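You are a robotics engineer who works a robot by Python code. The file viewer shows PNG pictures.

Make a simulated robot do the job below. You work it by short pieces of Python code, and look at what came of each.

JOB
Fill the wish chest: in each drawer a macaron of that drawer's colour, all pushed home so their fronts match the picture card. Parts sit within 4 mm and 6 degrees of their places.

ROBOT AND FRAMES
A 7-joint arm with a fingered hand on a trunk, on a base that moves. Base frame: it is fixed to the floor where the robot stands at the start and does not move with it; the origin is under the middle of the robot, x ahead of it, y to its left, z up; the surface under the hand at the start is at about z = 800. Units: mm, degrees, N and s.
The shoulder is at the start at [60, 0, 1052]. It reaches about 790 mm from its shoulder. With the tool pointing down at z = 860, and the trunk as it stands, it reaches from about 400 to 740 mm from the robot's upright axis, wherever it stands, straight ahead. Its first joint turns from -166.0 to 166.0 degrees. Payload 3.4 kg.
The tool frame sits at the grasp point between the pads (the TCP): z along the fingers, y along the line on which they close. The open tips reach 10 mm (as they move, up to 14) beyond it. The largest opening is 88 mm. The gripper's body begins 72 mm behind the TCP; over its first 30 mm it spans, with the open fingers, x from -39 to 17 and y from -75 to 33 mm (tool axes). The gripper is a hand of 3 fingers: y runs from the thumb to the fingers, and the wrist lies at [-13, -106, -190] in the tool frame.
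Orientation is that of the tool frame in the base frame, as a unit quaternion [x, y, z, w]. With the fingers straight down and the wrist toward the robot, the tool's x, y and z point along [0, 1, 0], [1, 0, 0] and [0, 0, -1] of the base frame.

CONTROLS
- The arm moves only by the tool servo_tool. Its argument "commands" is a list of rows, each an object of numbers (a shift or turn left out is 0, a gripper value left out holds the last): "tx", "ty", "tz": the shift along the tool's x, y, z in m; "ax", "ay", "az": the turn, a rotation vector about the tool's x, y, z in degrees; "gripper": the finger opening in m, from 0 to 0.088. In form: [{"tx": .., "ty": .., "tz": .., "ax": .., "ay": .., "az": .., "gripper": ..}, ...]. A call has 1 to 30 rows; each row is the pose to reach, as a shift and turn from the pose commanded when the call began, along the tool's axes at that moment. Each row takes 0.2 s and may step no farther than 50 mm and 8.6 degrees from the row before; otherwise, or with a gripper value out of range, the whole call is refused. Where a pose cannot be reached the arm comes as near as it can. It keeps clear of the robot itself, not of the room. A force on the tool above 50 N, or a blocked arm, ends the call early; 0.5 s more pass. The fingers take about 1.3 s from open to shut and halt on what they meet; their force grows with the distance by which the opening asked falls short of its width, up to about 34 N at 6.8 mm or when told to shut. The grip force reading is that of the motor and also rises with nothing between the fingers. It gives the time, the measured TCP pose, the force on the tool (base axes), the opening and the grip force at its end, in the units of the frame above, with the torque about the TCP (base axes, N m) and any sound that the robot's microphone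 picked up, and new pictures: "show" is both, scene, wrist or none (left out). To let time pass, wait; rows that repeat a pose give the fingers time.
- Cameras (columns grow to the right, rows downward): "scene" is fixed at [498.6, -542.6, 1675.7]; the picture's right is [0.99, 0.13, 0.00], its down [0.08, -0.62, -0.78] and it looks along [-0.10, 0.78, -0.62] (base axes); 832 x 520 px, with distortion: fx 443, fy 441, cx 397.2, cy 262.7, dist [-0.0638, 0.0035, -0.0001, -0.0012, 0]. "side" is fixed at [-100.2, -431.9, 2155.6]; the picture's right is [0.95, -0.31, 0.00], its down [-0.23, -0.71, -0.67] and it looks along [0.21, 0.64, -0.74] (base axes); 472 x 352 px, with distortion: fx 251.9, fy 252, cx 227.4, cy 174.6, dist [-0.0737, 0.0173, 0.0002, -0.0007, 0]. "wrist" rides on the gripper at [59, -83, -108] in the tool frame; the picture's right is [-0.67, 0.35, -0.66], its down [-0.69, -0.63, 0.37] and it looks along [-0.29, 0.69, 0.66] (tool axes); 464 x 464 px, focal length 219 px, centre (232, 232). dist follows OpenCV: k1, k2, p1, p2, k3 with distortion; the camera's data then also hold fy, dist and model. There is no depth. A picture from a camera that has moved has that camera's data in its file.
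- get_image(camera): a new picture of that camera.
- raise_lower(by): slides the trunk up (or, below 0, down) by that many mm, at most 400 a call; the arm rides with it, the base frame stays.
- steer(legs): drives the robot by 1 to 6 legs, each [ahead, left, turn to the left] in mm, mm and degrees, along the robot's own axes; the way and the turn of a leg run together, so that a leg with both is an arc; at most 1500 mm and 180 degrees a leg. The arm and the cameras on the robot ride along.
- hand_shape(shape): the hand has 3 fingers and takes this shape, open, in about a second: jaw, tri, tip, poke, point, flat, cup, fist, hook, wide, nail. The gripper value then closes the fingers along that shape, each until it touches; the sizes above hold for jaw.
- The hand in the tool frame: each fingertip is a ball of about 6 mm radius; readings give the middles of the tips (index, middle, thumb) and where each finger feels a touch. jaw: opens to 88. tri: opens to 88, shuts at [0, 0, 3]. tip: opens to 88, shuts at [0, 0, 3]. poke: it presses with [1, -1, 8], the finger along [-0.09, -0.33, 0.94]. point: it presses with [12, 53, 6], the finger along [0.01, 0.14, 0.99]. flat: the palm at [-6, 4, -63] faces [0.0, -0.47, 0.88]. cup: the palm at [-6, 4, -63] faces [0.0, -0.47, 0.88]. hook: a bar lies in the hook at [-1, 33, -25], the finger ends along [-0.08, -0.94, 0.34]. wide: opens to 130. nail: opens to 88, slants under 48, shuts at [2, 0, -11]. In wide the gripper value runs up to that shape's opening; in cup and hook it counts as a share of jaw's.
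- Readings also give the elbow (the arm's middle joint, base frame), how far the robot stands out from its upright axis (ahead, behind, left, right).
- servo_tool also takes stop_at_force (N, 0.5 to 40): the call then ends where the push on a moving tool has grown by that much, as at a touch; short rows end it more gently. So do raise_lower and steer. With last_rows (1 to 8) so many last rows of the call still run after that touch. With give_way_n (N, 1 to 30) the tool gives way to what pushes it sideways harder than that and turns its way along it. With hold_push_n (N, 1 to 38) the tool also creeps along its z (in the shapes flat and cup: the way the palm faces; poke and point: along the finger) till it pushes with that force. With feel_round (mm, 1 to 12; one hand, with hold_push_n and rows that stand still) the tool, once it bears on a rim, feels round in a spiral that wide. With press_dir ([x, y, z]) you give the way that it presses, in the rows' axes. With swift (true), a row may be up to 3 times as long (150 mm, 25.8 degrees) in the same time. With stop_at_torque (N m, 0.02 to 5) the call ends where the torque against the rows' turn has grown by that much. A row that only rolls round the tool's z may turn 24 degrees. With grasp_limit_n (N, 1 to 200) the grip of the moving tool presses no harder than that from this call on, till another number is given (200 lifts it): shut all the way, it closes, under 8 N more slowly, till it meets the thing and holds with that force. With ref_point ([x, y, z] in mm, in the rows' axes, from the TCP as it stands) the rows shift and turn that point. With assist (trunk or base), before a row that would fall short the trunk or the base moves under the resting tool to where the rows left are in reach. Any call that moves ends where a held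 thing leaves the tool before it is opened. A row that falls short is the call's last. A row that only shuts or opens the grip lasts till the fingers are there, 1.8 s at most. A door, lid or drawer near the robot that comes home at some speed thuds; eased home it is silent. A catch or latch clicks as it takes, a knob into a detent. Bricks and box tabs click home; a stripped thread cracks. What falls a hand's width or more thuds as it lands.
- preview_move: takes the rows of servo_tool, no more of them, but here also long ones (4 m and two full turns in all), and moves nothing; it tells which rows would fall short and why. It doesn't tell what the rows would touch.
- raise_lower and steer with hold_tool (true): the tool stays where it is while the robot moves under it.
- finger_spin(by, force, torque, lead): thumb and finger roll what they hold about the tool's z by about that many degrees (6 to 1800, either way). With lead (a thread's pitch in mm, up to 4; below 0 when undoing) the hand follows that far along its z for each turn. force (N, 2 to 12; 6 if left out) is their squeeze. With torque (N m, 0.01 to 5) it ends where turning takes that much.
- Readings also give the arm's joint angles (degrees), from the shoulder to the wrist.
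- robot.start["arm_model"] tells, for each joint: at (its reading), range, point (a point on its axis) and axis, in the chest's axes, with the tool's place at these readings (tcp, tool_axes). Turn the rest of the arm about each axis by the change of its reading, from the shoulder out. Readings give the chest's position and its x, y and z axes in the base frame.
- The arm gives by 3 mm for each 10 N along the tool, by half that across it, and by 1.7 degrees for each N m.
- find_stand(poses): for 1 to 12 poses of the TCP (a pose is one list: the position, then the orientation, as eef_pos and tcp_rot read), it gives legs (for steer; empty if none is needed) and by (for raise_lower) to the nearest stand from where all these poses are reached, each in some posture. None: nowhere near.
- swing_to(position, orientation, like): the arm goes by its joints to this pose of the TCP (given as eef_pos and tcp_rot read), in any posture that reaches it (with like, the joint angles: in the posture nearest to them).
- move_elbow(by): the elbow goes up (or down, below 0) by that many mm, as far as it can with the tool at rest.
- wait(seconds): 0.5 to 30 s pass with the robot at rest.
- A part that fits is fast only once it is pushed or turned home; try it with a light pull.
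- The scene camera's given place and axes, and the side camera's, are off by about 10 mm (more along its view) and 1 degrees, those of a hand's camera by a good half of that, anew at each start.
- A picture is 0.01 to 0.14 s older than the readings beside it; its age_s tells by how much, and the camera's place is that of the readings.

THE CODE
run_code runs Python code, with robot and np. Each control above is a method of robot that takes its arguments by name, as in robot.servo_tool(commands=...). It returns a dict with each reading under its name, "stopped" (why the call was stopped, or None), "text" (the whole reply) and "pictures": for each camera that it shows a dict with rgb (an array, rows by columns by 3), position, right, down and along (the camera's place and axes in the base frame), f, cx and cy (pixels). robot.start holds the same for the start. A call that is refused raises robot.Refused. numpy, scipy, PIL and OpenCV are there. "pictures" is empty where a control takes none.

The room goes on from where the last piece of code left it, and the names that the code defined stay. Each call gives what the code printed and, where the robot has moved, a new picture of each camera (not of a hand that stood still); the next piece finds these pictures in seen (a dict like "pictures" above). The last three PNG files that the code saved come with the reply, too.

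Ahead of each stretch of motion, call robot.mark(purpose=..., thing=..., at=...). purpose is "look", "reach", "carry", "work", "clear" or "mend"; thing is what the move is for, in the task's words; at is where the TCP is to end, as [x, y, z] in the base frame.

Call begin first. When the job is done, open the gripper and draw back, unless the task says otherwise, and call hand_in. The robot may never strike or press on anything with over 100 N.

Request:
begin()

```text
The code runs in /workdir/runs/start0.
t: 0.0
eef_pos: [369.7, 202.8, 1200.0]
tcp_rot: [0.707, 0.707, 0.0, 0.0]
ft_force: [-0.2, 0.7, 0.5]
wrist_torque: [0.01, 0.0, 0.02]
gripper_width: 87.5
finger_force: 0.1
shape: jaw
fingertips: [[5.1, 48.2, 2.0], [-8.1, 49.4, 2.1], [-0.5, -49.5, 0.9]]
joint angles: [-34.4, -12.9, 6.8, 94.8, -23.4, 70.3, 43.9]
elbow: [36.4, -11.3, 1313.0]
trunk travel left (down, up): [-525.0, 65.0]
robot x, y, heading: [-1.4, 1.2, -0.2]
stands out: [433.0, 245.0, 281.0, 237.0]
chest position: [-0.4, -0.1, 1051.1]
chest axes: [[1.0, 0.0, 0.0007], [0.0, 1.0, -0.0008], [-0.0007, 0.0008, 1.0]]
at 0 s; pictures: scene, wrist, side
```

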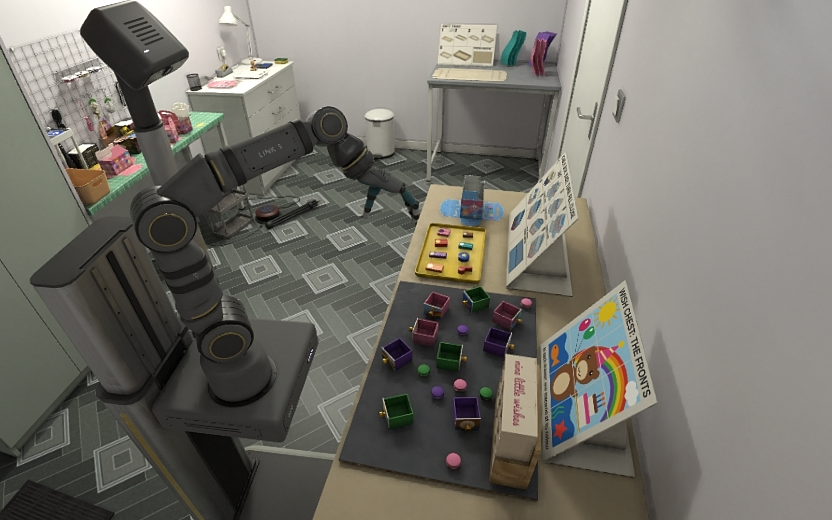

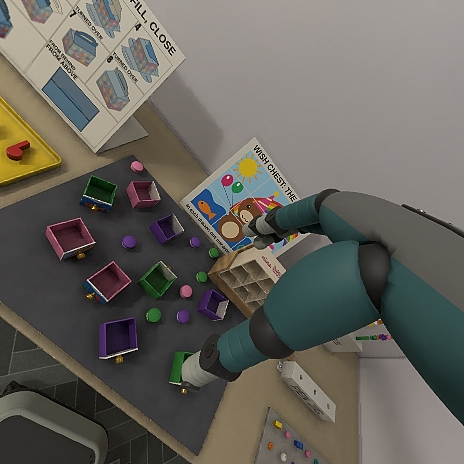

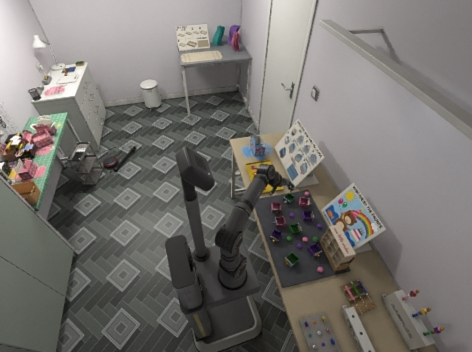

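```python
import cv2, os
from PIL import Image
print(robot.start.keys())
for k,v in robot.start['pictures'].items():
    print(k, {a:(b if a!='rgb' else b.shape) for a,b in v.items()})
print(robot.start['arm_model'])
S=robot.start['pictures']
def crop(img,x0,y0,x1,y1,s,name):
    im=Image.fromarray(img[y0:y1,x0:x1]).resize((int((x1-x0)*s),int((y1-y0)*s)),Image.BICUBIC); im.save(name); return im
crop(S['scene']['rgb'],340,270,560,510,5,'a.png')
crop(S['scene']['rgb'],520,270,670,480,5,'b.png')
crop(S['wrist']['rgb'],30,130,310,410,4,'c.png')
```

```text
dict_keys(['stopped', 'text', 't', 'eef_pos', 'tcp_rot', 'ft_force', 'wrist_torque', 'gripper_width', 'finger_force', 'shape', 'fingertips', 'joint angles', 'elbow', 'trunk travel left (down, up)', 'robot x, y, heading', 'stands out', 'chest position', 'chest axes', 'pictures', 'arm_model'])
scene {'position': array([ 498.6, -542.6, 1675.7]), 'right': array([0.9914, 0.131 , 0.    ]), 'down': array([ 0.0814, -0.6162, -0.7833]), 'along': array([-0.1026,  0.7766, -0.6216]), 'f': 443.0, 'cx': 397.2, 'cy': 262.7, 'fy': 441.0, 'dist': array([-0.0638,  0.0035, -0.0001, -0.0012,  0.    ]), 'model': 'radial', 'age_s': 0.039, 'rgb': (520, 832, 3)}
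wrist {'position': array([ 285.1,  261.4, 1308.3]), 'right': array([ 0.3495, -0.6692,  0.6557]), 'down': array([-0.6287, -0.6864, -0.3653]), 'along': array([ 0.6946, -0.2847, -0.6607]), 'f': 219.2, 'cx': 232.0, 'cy': 232.0, 'age_s': 0.029, 'rgb': (464, 464, 3)}
side {'position': array([-100.2, -431.9, 2155.6]), 'right': array([ 0.9511, -0.309 ,  0.    ]), 'down': array([-0.2293, -0.7059, -0.6701]), 'along': array([ 0.207 ,  0.6373, -0.7423]), 'f': 251.9, 'cx': 227.4, 'cy': 174.6, 'fy': 252.0, 'dist': array([-0.0737,  0.0173,  0.0002, -0.0007,  0.    ]), 'model': 'radial', 'age_s': 0.041, 'rgb': (352, 472, 3)}
{'at': [-34.37, -12.85, 6.84, 94.75, -23.4, 70.32, 43.91], 'range': [[-164.0, 164.0], [-84.0, 118.0], [-147.0, 147.0], [2.0, 147.0], [-164.0, 164.0], [-115.0, 115.0], [-172.0, 172.0]], 'point': [[60.6, -0.7, -153.2], [60.7, -0.8, 0.3], [46.4, -10.7, 76.5], [38.1, -11.6, 261.7], [108.0, 50.8, 309.5], [265.2, 188.7, 338.9], [307.3, 188.8, 283.0]], 'axis': [[-0.0007, 0.0008, -1.0], [-0.5645, 0.8254, 0.001], [-0.1829, -0.1263, 0.975], [-0.6564, 0.754, -0.0255], [0.7445, 0.6529, 0.1392], [-0.5541, 0.7207, -0.4165], [0.6013, 0.0006, -0.799]], 'slides': [False, False, False, False, False, False, False], 'tcp': [371.0, 201.5, 149.0], 'tool_axes': [[0.0, 1.0, 0.0007], [1.0, 0.0, -0.0006], [-0.0006, 0.0007, -1.0]]}
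at 0 s; pictures: a.png, b.png, c.png
```

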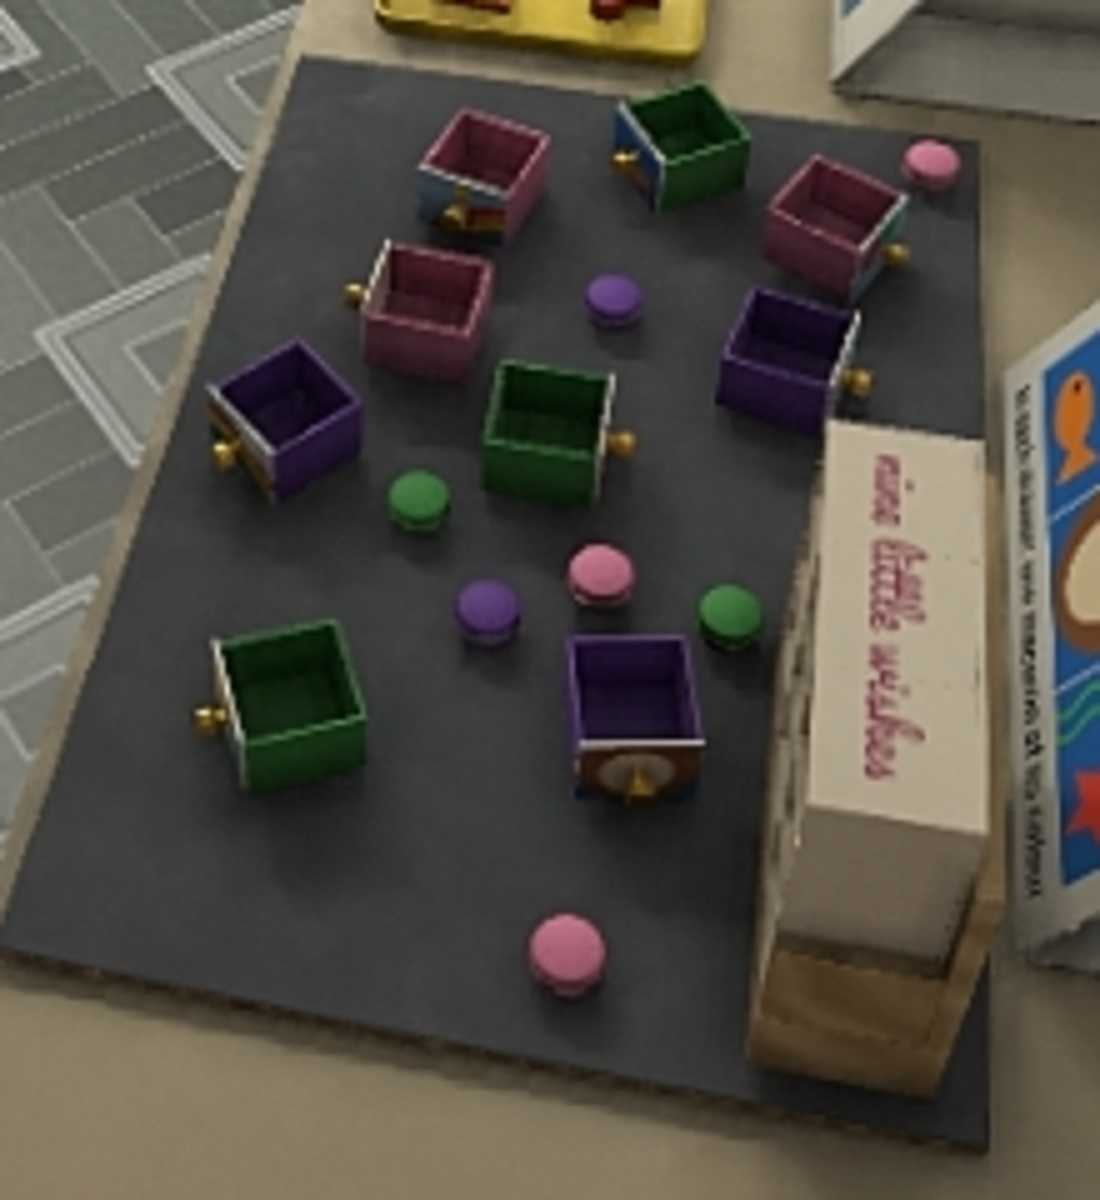

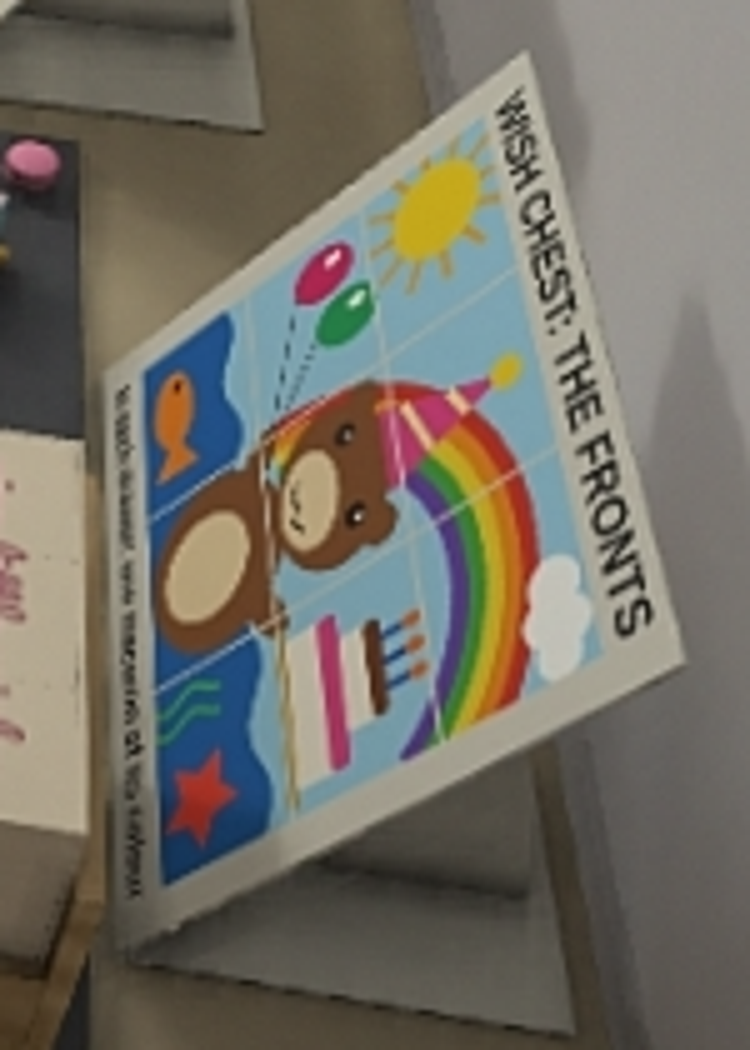

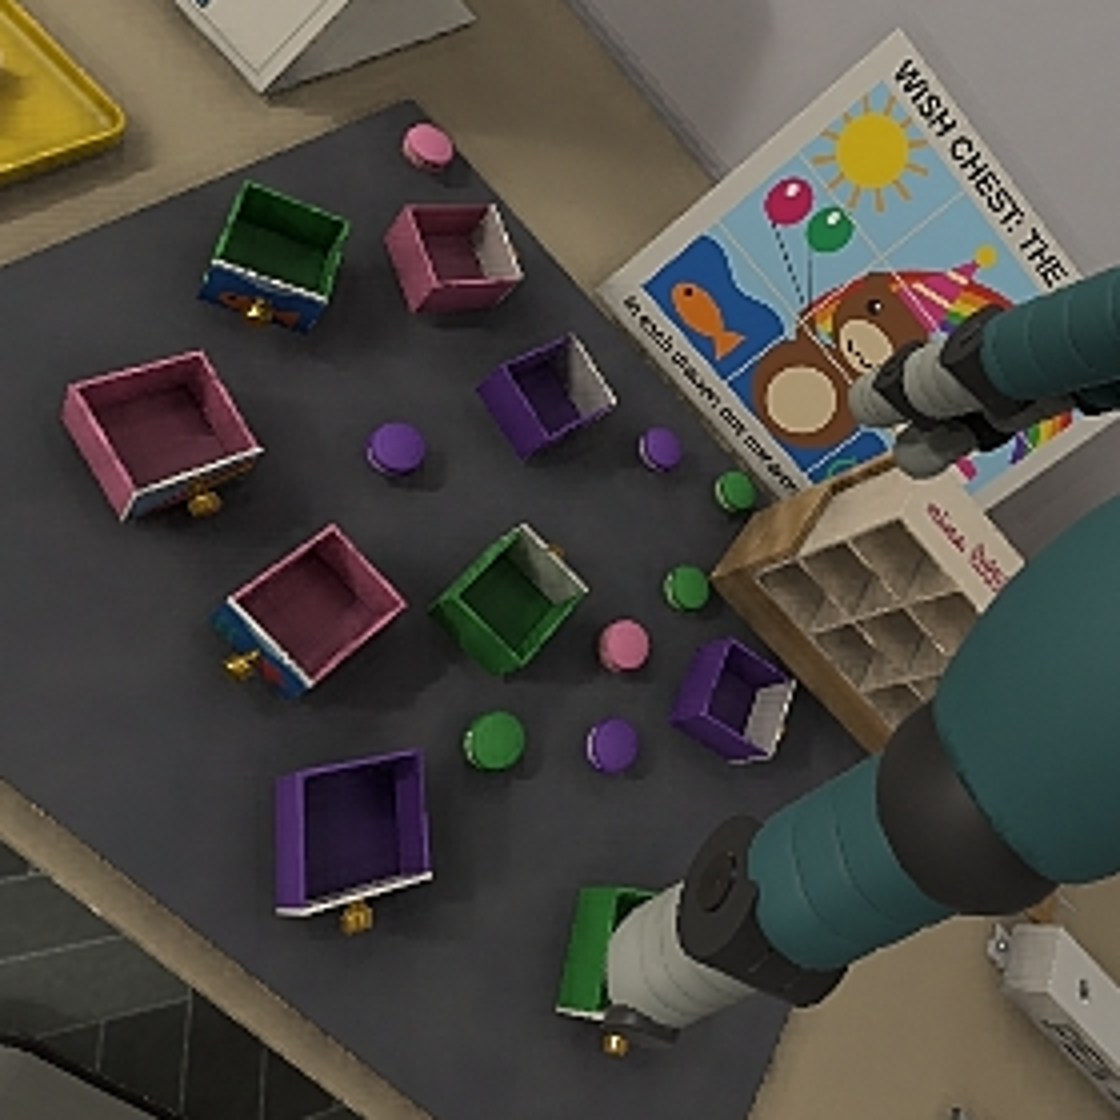

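```python
from scipy.spatial.transform import Rotation as Rot
from scipy.optimize import least_squares
np.set_printoptions(precision=1,suppress=True,linewidth=160)
def camR(c):
    R=np.array([c['right'],c['down'],c['along']],float)
    u,s,vt=np.linalg.svd(R); return u@vt
def proj(c,P):
    P=np.atleast_2d(np.array(P,float)); q=(P-c['position'])@camR(c).T
    x=q[:,0]/q[:,2]; y=q[:,1]/q[:,2]
    d=c.get('dist')
    if d is not None:
        k1,k2,p1,p2,k3=d; r2=x*x+y*y; k=1+k1*r2+k2*r2**2+k3*r2**3
        x,y=x*k+2*p1*x*y+p2*(r2+2*x*x), y*k+p1*(r2+2*y*y)+2*p2*x*y
    return np.stack([c['f']*x+c['cx'],c.get('fy',c['f'])*y+c['cy']],1)
def ray(c,uv):
    K=np.array([[c['f'],0,c['cx']],[0,c.get('fy',c['f']),c['cy']],[0,0,1.]])
    d=c.get('dist'); d=np.zeros(5) if d is None else np.array(d,float)
    p=cv2.undistortPoints(np.array([[uv]],float),K,d)[0,0]
    v=camR(c).T@np.array([p[0],p[1],1]); return v/np.linalg.norm(v)
def onz(c,uv,z):
    v=ray(c,uv); return c['position']+v*(z-c['position'][2])/v[2]
def tri(*obs):
    A=np.zeros((3,3));b=np.zeros(3)
    for c,uv in obs:
        v=ray(c,uv);M=np.eye(3)-np.outer(v,v);A+=M;b+=M@c['position']
    P=np.linalg.solve(A,b)
    return P,[np.linalg.norm(np.cross(P-c['position'],ray(c,uv))) for c,uv in obs]
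sc=S['scene'];w0=S['wrist']
A=lambda x,y:(340+(x+.5)/5-.5,270+(y+.5)/5-.5)
Cc=lambda x,y:(30+(x+.5)/4-.5,130+(y+.5)/4-.5)
pairs={'mac pink far':((932,162),(428,146)),'mac purple':((614,297),(396,447)),'mac green':((419,497),(494,740)),'mac purple2':((488,608),(613,744)),'mac pink':((601,572),(625,644)),'mac green2':((730,612),(686,587)),
'mat corner':((979,141),(411,99)),'knob fish':((624,160),(257,313)),'knob pinkL':((456,213),(204,501)),'knob star':((355,295),(238,665)),'knob purpL':((224,453),(356,917)),'knob greenN':((208,719),(615,1044)),
'star c1':((388,243),(229,599)),'star c2':((493,260),(333,525)),'star c3':((474,327),(405,604)),'star c4':((364,311),(305,690)),
'purpL c1':((209,388),(279,913)),'purpL c2':((299,342),(304,768)),'purpL c3':((360,402),(417,750)),'purpL c4':((272,453),(431,876)),
'chest top1':((829,423),(901,518)),'card':((1005,372),(597,292))}
for k,(a,b) in pairs.items():
    P,e=tri((sc,A(*a)),(w0,Cc(*b))); print(k,P,np.round(e,1))
```

```text
mac pink far [733.6 394.7 810.5] [11. 11.]
mac purple [552.4 267.4 812.2] [13.6 13.6]
mac green [458.5 121.8 817.7] [16. 16.]
mac purple2 [495.3  60.5 820.3] [16. 16.]
mac pink [547.5  86.3 819.8] [14.9 14.9]
mac green2 [606.8  70.2 820.3] [14.7 14.7]
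mat corner [766.5 430.7 796.7] [11.2 11.2]
knob fish [557.1 369.  816. ] [12.7 12.7]
knob pinkL [463.9 311.8 820.5] [14.8 14.8]
knob star [415.2 246.  821.2] [14.9 14.9]
knob purpL [361.3 131.7 826.6] [17. 17.]
knob greenN [375.7 -16.7 831.2] [18.8 18.8]
star c1 [430.5 270.1 836.9] [14.2 14.2]
star c2 [486.  261.5 838.3] [14.7 14.7]
star c3 [477.4 209.2 842.9] [16.6 16.6]
star c4 [420.5 217.7 839.5] [17. 17.]
purpL c1 [348.1 163.3 836. ] [18. 18.]
purpL c2 [392.4 194.4 840. ] [14.6 14.6]
purpL c3 [426.  158.  840.7] [15.7 15.7]
purpL c4 [386.8 118.5 845.7] [17. 17.]
chest top1 [627.   42.1 989.2] [11.6 11.6]
card [756.7 246.6 802.4] [13.1 13.1]
at 0 s; pictures: none, as the robot has not moved
```

```python
def Tof(r):
    return np.array(r['eef_pos'],float), Rot.from_quat(r['tcp_rot']).as_matrix()
p,R=Tof(robot.start); tips=np.array(robot.start['fingertips'])@R.T+p
print(tips); print(proj(sc,tips)); print(proj(w0,tips)); print(proj(S['side'],tips))
from PIL import ImageDraw
def show(c,box,s,name,pts=None,lines=None,grid=0,gain=1.0,gamma=1.0):
    x0,y0,x1,y1=[int(v) for v in box]
    img=c['rgb']; H,W=img.shape[:2]; x0=max(x0,0);y0=max(y0,0);x1=min(x1,W);y1=min(y1,H)
    a=img[y0:y1,x0:x1].astype(float)/255
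    a=(np.clip(a*gain,0,1)**gamma*255).astype(np.uint8)
    im=Image.fromarray(a).resize((int((x1-x0)*s),int((y1-y0)*s)),Image.BICUBIC)
    d=ImageDraw.Draw(im); f=lambda u:((u[0]-x0+.5)*s-.5,(u[1]-y0+.5)*s-.5)
    if grid:
        for x in range((x0//grid+1)*grid,x1,grid):
            X=f((x,0))[0]; d.line([(X,0),(X,8)],fill=(255,255,0)); d.text((X+2,8),str(x),fill=(255,255,0))
        for y in range((y0//grid+1)*grid,y1,grid):
            Y=f((0,y))[1]; d.line([(0,Y),(8,Y)],fill=(255,255,0)); d.text((10,Y-5),str(y),fill=(255,255,0))
    if pts is not None:
        for u in pts:
            X,Y=f(u); d.ellipse([X-3,Y-3,X+3,Y+3],outline=(255,0,0))
    if lines is not None:
        for a_,b_ in lines: d.line([f(a_),f(b_)],fill=(0,255,255))
    if name: im.save(name)
    return im
show(sc,(320,130,450,240),8,'a.png',proj(sc,tips),grid=10,gamma=.7)
show(w0,(160,180,340,400),5,'b.png',proj(w0,tips),grid=10,gamma=.8)
show(S['side'],(220,110,400,310),5,'c.png',proj(S['side'],tips),grid=10,gamma=.8)
```

```text
[[ 417.9  207.9 1198. ]
 [ 419.1  194.7 1197.9]
 [ 320.2  202.3 1199.1]]
[[406.3 215.6]
 [406.2 219.2]
 [357.9 213.3]]
[[244.  224.1]
 [254.6 234.2]
 [193.7 344.9]]
[[287.7 189.2]
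 [289.2 191.1]
 [270.  194.9]]
at 0 s; pictures: a.png, b.png, c.png
```

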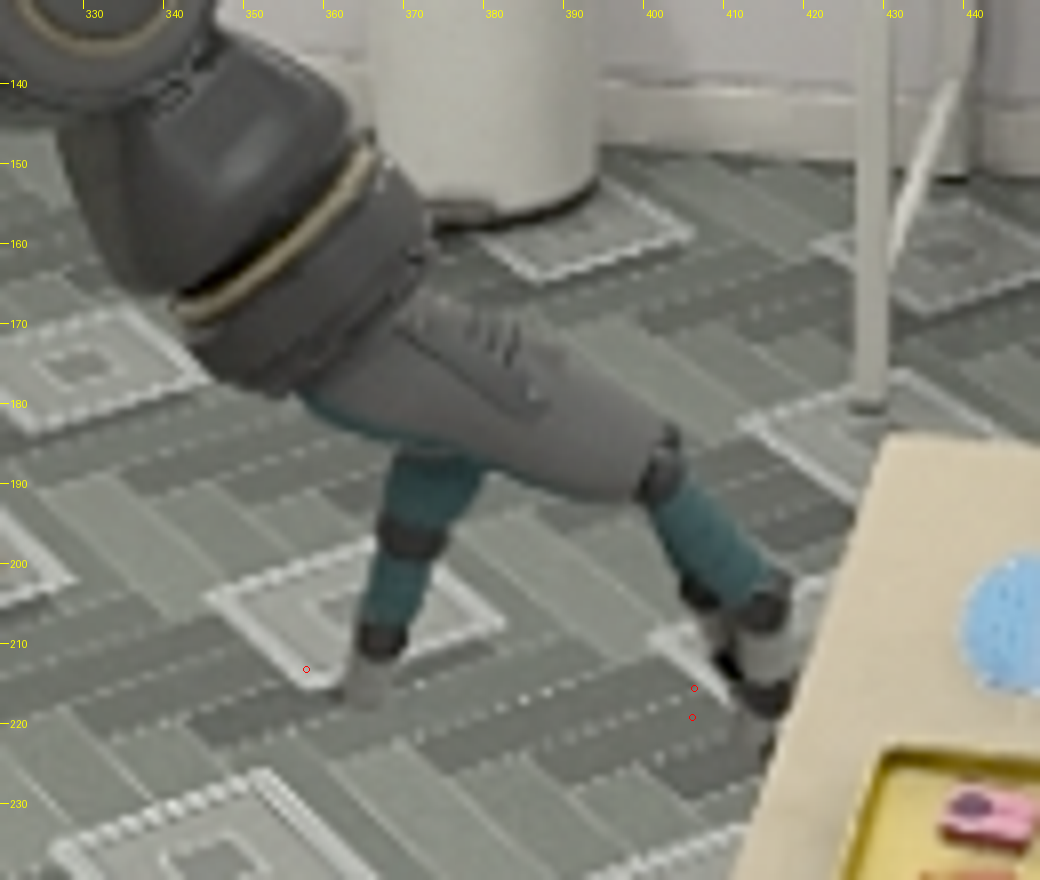

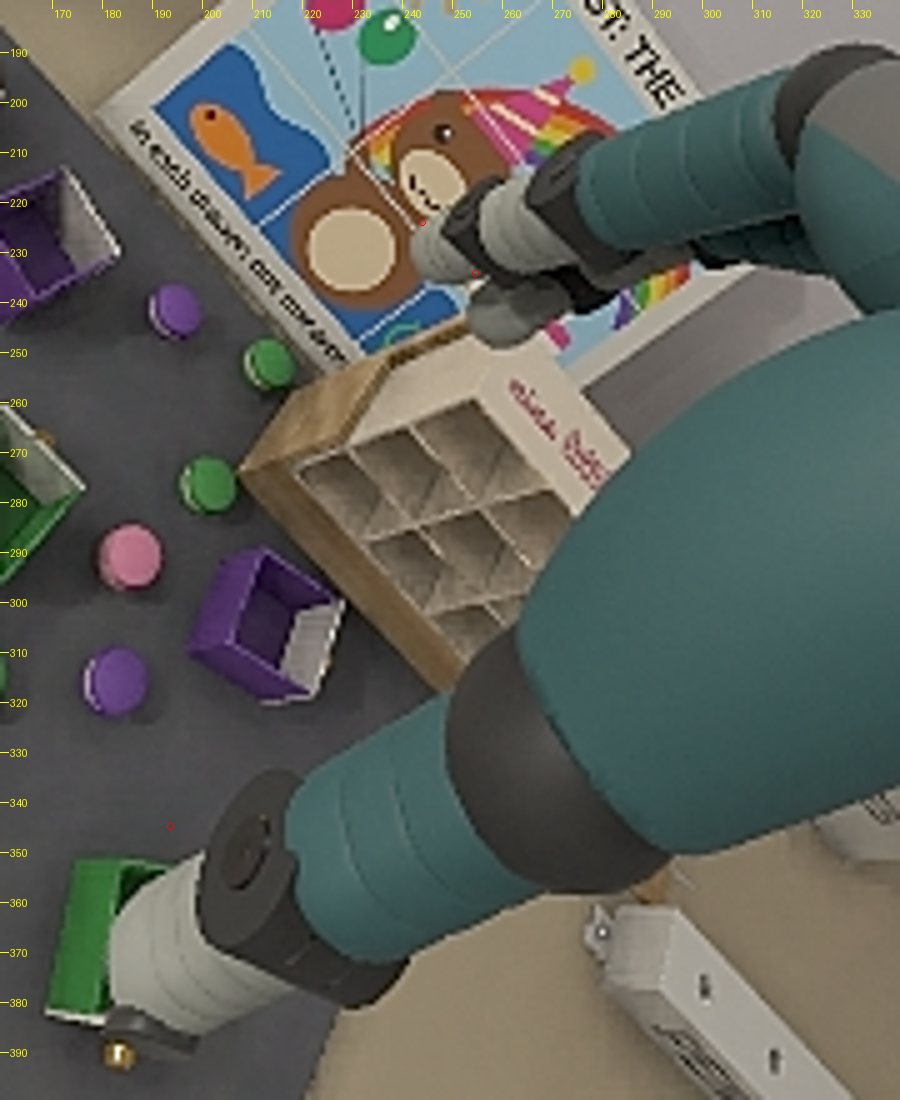

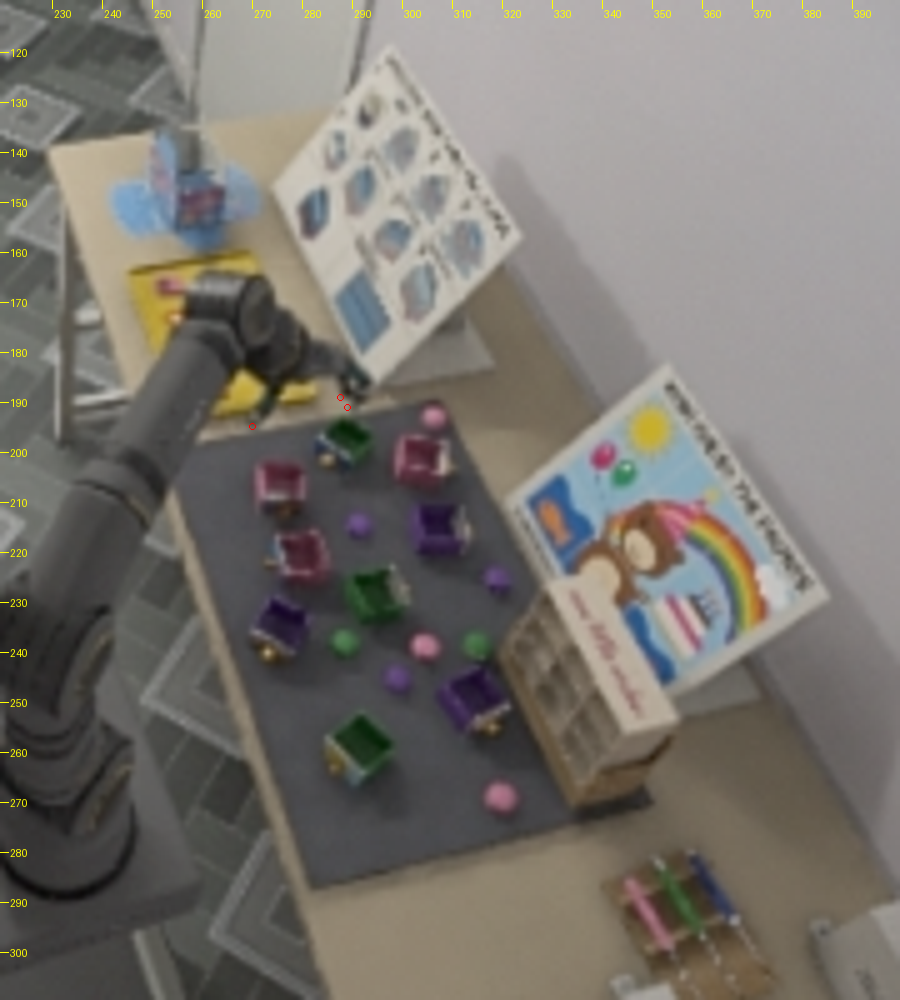

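```python
Sd=lambda x,y:(220+(x+.5)/5-.5,110+(y+.5)/5-.5)
side=S['side']
sidepts={'mac pink far':(434,416),'mac purple':(359,523),'mac green':(344,641),'mac purple2':(397,677),'mac pink':(425,645),'mac green2':(477,644),'mat corner':(442,400),'knob fish':(327,460),'knob purpL':(268,652),'knob greenN':(336,766),'card':(504,497),'chest top1':(553,582)}
obs=[]
for k,(a,b) in pairs.items():
    obs+= [(k,'scene',A(*a)),(k,'wrist',Cc(*b))]
for k,a in sidepts.items(): obs.append((k,'side',Sd(*a)))
B=lambda x,y:(520+(x+.5)/5-.5,270+(y+.5)/5-.5)
obs+=[('card tl','scene',B(527,52)),('card tl','wrist',Cc(899,29)),('card tl','side',Sd(668,364)),('card tr','scene',B(688,661)),('card tr','side',Sd(830,596)),
('sun','scene',B(438,209)),('sun','wrist',Cc(872,152)),('sun','side',Sd(650,431)),('mac pinkN','scene',A(567,948)),('mac pinkN','side',Sd(501,795)),
('mat c2','scene',A(0,942)),('mat c2','side',Sd(311,888)),('mat c3','scene',A(990,1148)),('mat c3','side',Sd(654,803)),('mac purple3','wrist',Cc(660,446)),('mac purple3','side',Sd(498,578))]
names=sorted({o[0] for o in obs})
def adj(c,x):
    c=dict(c); R=Rot.from_rotvec(np.radians(x[3:6])).as_matrix(); M=camR(c)@R.T
    c['position']=c['position']+x[:3]; c['right'],c['down'],c['along']=M; return c
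P0={n:tri(*[(S[o[1]],o[2]) for o in obs if o[0]==n])[0] for n in names}
tipobs=[('scene',tips[2],(365.3,215.5)),('scene',tips[1],(414,221.5)),('wrist',tips[0],(247.5,230)),('wrist',tips[1],(260,241.5)),('wrist',tips[2],(196,371))]
def res(x):
    cs={k:adj(S[k],x[6*i:6*i+6]) for i,k in enumerate(['scene','wrist','side'])}
    P=dict(zip(names,x[18:].reshape(-1,3)));r=[]
    for n,k,uv in obs: r+=list((proj(cs[k],P[n])[0]-uv)/0.5)
    for k,Q,uv in tipobs: r+=list((proj(cs[k],Q)[0]-uv)/1.5)
    r+=list(x[:18]/np.array([10]*3+[1]*3+[6]*3+[.6]*3+[10]*3+[1]*3))
    zs=[P[n][2] for n in names if n.startswith('mac')]; r+=list((np.array(zs)-np.mean(zs))/1.5)
    zs=[P[n][2] for n in names if n.startswith('mat')]; r+=list((np.array(zs)-np.mean(zs))/1.)+[(np.mean(zs)-802)/10]
    zs=[P[n][2] for n in names if ' c' in n and not n.startswith('mat')]; r+=list((np.array(zs)-np.mean(zs))/1.)
    return np.array(r)
sol=least_squares(res,np.r_[np.zeros(18),np.concatenate([P0[n] for n in names])],loss='soft_l1')
print(sol.x[:18].reshape(3,6).round(2), sol.cost)
for n,q in zip(names,sol.x[18:].reshape(-1,3)): print(n,q)
C0={k:adj(S[k],sol.x[6*i:6*i+6]) for i,k in enumerate(['scene','wrist','side'])}
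print([ (k,(proj(C0[k],Q)[0]-uv).round(1)) for k,Q,uv in tipobs])
```

```text
[[-4.2 -3.8  2.8 -0.   1.6 -0.3]
 [10.8  2.  -7.5  0.2  0.   0.1]
 [-3.   0.7 -5.2 -0.1  0.   0.3]] 22.05158592633103
card [741.  246.3 806.8]
card tl [ 880.9  232.6 1046.4]
card tr [ 853.1  -81.4 1044.1]
chest top1 [617.2  48.8 986.8]
knob fish [543.  362.1 830.5]
knob greenN [367.3 -11.9 831. ]
knob pinkL [453.1 308.3 833.5]
knob purpL [353.6 135.1 831.2]
knob star [406.7 245.9 831.1]
mac green [449.  125.4 821.8]
mac green2 [595.3  74.4 821.4]
mac pink [536.7  90.7 821.8]
mac pink far [715.1 387.4 821.3]
mac pinkN [526.7 -95.1 821.7]
mac purple [539.8 266.1 821.8]
mac purple2 [485.5  65.2 821.9]
mac purple3 [665.8 144.2 821.5]
mat c2 [ 295.5 -111.3  807.3]
mat c3 [ 690.6 -153.2  807.3]
mat corner [747.3 421.8 807.3]
purpL c1 [339.8 166.6 846.5]
purpL c2 [385.2 196.3 847.4]
purpL c3 [417.1 160.8 847.2]
purpL c4 [378.8 122.1 848.1]
star c1 [421.6 268.9 847.6]
star c2 [475.3 260.6 847.7]
star c3 [467.4 210.5 847.9]
star c4 [410.9 218.7 847.6]
sun [845.3 185.6 992.5]
[('scene', array([-0.2,  0.5])), ('scene', array([-0.7, -0.7])), ('wrist', array([1.2, 0.9])), ('wrist', array([-0.1,  0. ])), ('wrist', array([-0.6, -0.7]))]
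at 0 s; pictures: none, as the robot has not moved
```

```python
def rect(c,z,box=(280,780,-180,450),s=1.7,gamma=.75,grid=50):
    xs=np.arange(box[1],box[0],-1/s); ys=np.arange(box[3],box[2],-1/s)
    X,Y=np.meshgrid(xs,ys,indexing='ij'); P=np.stack([X.ravel(),Y.ravel(),np.full(X.size,z)],1)
    uv=proj(c,P).astype(np.float32); bad=((P-c['position'])@camR(c)[2])<1; uv[bad]=-10
    o=cv2.remap(c['rgb'],uv[:,0].reshape(X.shape),uv[:,1].reshape(X.shape),cv2.INTER_CUBIC)
    im=Image.fromarray(((o/255.)**gamma*255).astype(np.uint8)); d=ImageDraw.Draw(im)
    for x in range(int(box[0]//grid+1)*grid,int(box[1]),grid):
        v=(box[1]-x)*s; d.line([(0,v),(10,v)],fill='yellow'); d.text((12,v-5),str(x),fill='yellow')
    for y in range(int(box[2]//grid+1)*grid,int(box[3]),grid):
        u=(box[3]-y)*s; d.line([(u,0),(u,10)],fill='yellow'); d.text((u+2,10),str(y),fill='yellow')
    return im
rect(C0['scene'],847.5).save('a.png'); rect(C0['wrist'],847.5).save('b.png')
show(sc,(470,340,560,500),7,'c.png',grid=10,gamma=.8)
```

```text
at 0 s; pictures: a.png, b.png, c.png
```

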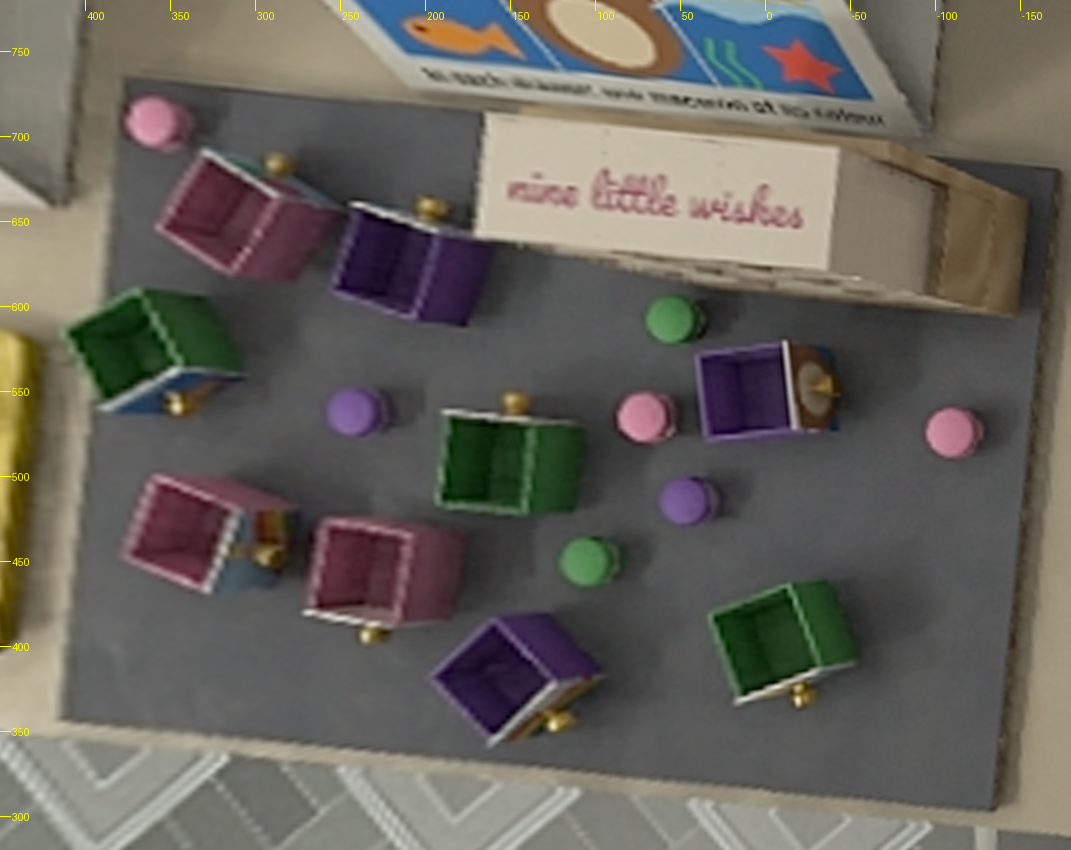

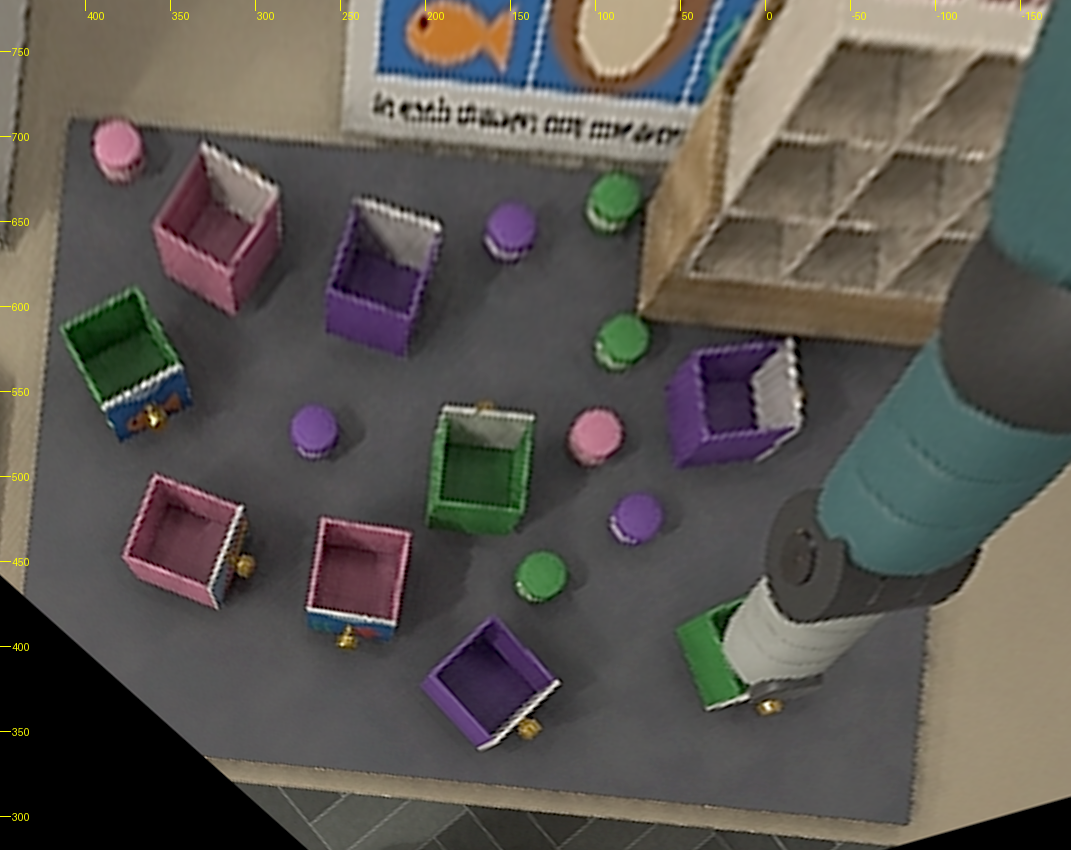

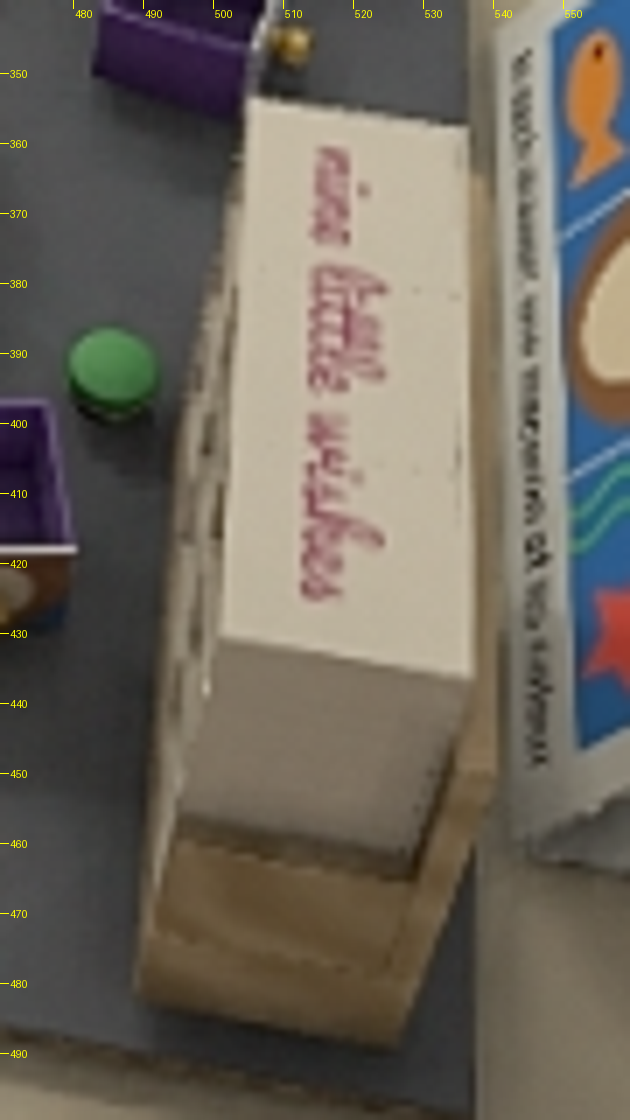

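```python
show(sc,(90,290,400,520),3.4,'a.png',grid=20,gamma=.6)
show(side,(150,220,330,352),6,'b.png',grid=10,gamma=.6)
am=robot.start['arm_model']; q0=np.array(am['at']); PT=np.array(am['point']); AX=np.array(am['axis']); AX/=np.linalg.norm(AX,axis=1)[:,None]; RNG=np.array(am['range'])
TCP0=np.array(am['tcp']); TA0=np.array(am['tool_axes']).T
def fk(q,base=(0,0,0),h=1051.1,full=False):
    R=Rot.from_euler('z',base[2],degrees=True).as_matrix(); t=np.array([base[0],base[1],h]); pts=[]
    for i in range(7):
        pts.append(R@PT[i]+t)
        Ri=Rot.from_rotvec(AX[i]*np.radians(q[i]-q0[i])).as_matrix()
        t=t+R@(PT[i]-Ri@PT[i]); R=R@Ri
    return (R@TCP0+t,R@TA0,np.array(pts)) if full else (R@TCP0+t,R@TA0)
print(fk(np.zeros(7),full=True))
print(fk(q0,full=True))
```

```text
(array([  90.8,   11.3, 1837.7]), array([[-0. , -0.8,  0.6],
       [ 1. , -0. , -0. ],
       [ 0. ,  0.6,  0.8]]), array([[  60.6,   -0.7,  897.9],
       [  60.7,   -0.8, 1051.4],
       [  60.7,   -0.9, 1129.6],
       [  95.1,   -1. , 1311.7],
       [  60.9,   -1.1, 1411.2],
       [  61.1,   -1.2, 1622.4],
       [  61. ,   -1.2, 1692.4]]))
(array([ 371. ,  201.5, 1200.1]), array([[ 0.,  1., -0.],
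       [ 1.,  0.,  0.],
       [ 0., -0., -1.]]), array([[  60.6,   -0.7,  897.9],
       [  60.7,   -0.8, 1051.4],
       [  46.4,  -10.7, 1127.6],
       [  38.1,  -11.6, 1312.8],
       [ 108. ,   50.8, 1360.6],
       [ 265.2,  188.7, 1390. ],
       [ 307.3,  188.8, 1334.1]]))
at 0 s; pictures: a.png, b.png
```

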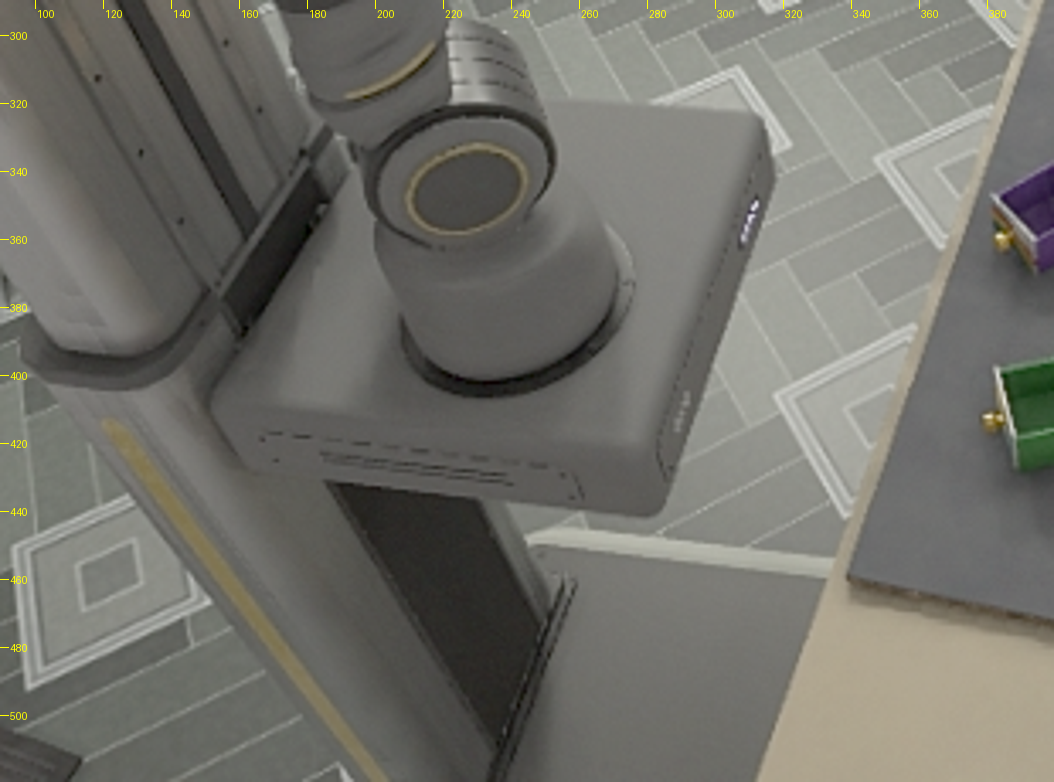

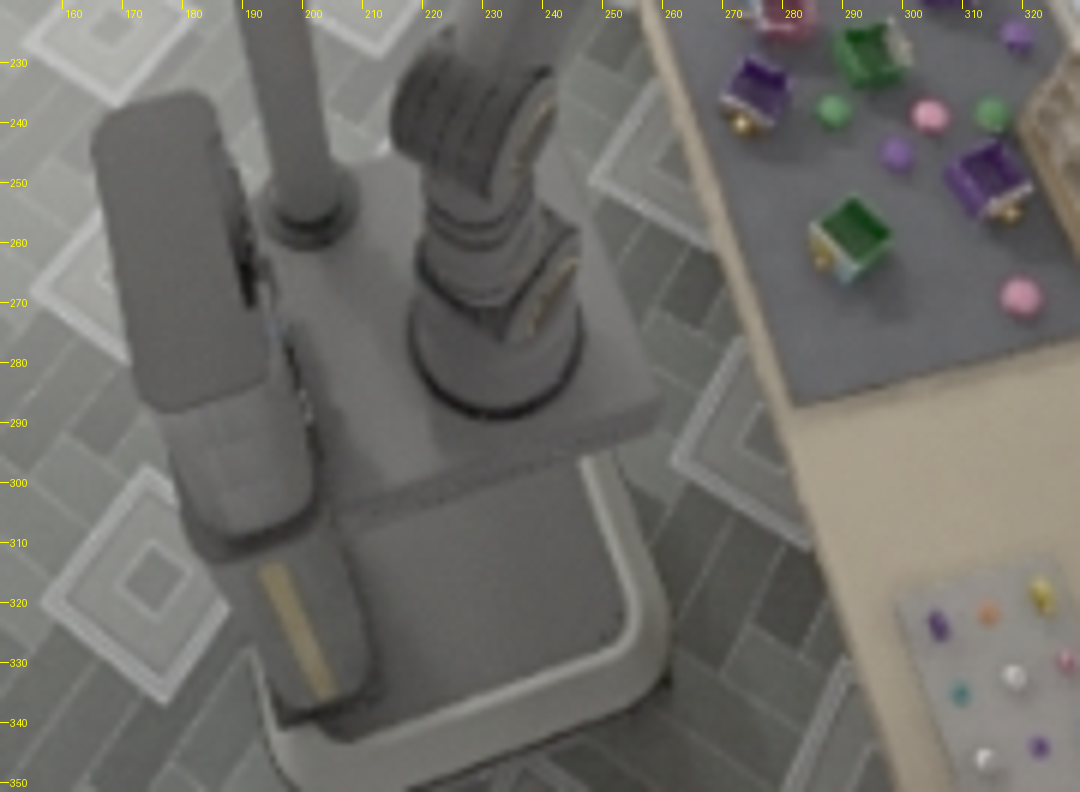

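```python
cs,cw,cd=C0['scene'],C0['wrist'],C0['side']
print('plate top',tri((cs,(281,421)),(cd,(259,286))))
print('plate bot',tri((cs,(283,441)),(cd,(258,291.5))))
print('plate far',onz(cs,(314,325),880))
print('table edge',[onz(cs,u,802) for u in [(312,519),(335,455),(392,298),(430,185)]])
for u in [(505,353.5),(536.5,357.5),(501,430.5),(537,436.3)]: print('top',onz(cs,u,987))
Wc=lambda x,y:(160+(x+.5)/5-.5,180+(y+.5)/5-.5)
# front plane of chest
a=onz(cs,(505,353.5),987); b=onz(cs,(501,430.5),987); e=(a-b)/np.linalg.norm(a-b); n=np.cross(e,[0,0,1]); print(e.round(3),n.round(3),np.linalg.norm(a-b))
def onplane(c,uv,p0,n):
    v=ray(c,uv); return c['position']+v*((p0-c['position'])@n)/(v@n)
for u in [(476,399),(298,470),(411,425),(352,447),(551,490),(367,542),(427,613),(240,470)]:
    Q=onplane(cw,Wc(*u),a,n); print(u,Q,(Q-a)@e)
print(onz(cw,Wc(240,470),806))
print(onz(cw,Cc(735,490),821),onz(cw,Cc(660,446),821))
show(w0,(200,230,300,330),10,'a.png',grid=10,gamma=.9)
```

```text
plate top (array([171.7, -85.2, 874.4]), [np.float64(4.430134475748081), np.float64(4.4301344757481935)])
plate bot (array([168.3, -94.9, 814.9]), [np.float64(2.694129593190294), np.float64(2.6941295931902887)])
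plate far [169.7 187.2 880. ]
table edge [array([ 269.8, -234.3,  802. ]), array([ 283.3, -103. ,  802. ]), array([336., 388., 802.]), array([ 399. , 1081.8,  802. ])]
top [616.3  50.4 987. ]
top [677.8  45.8 987. ]
top [ 600.1 -122.2  987. ]
top [ 660.1 -127.5  987. ]
[0.1 1.  0. ] [ 1.  -0.1  0. ] 173.3609294570804
(476, 399) [616.2  48.7 986.6] -1.617955132514243
(298, 470) [616.2  48.3 856.3] -2.06508608855753
(411, 425) [616.2  48.6 943.8] -1.8010331258288663
(352, 447) [616.2  49.2 901.2] -1.150493601243733
(551, 490) [610.7  -9.  985.1] -59.641947549482886
(367, 542) [610.9  -7.1 857.9] -57.750205173548544
(427, 613) [605.7 -62.7 854.2] -113.55645926910445
(240, 470) [617.4  61.3 818.5] 10.99922093621843
[625.7  56.1 806. ]
[683.6  79.7 821. ] [666.1 144.3 821. ]
at 0 s; pictures: a.png
```

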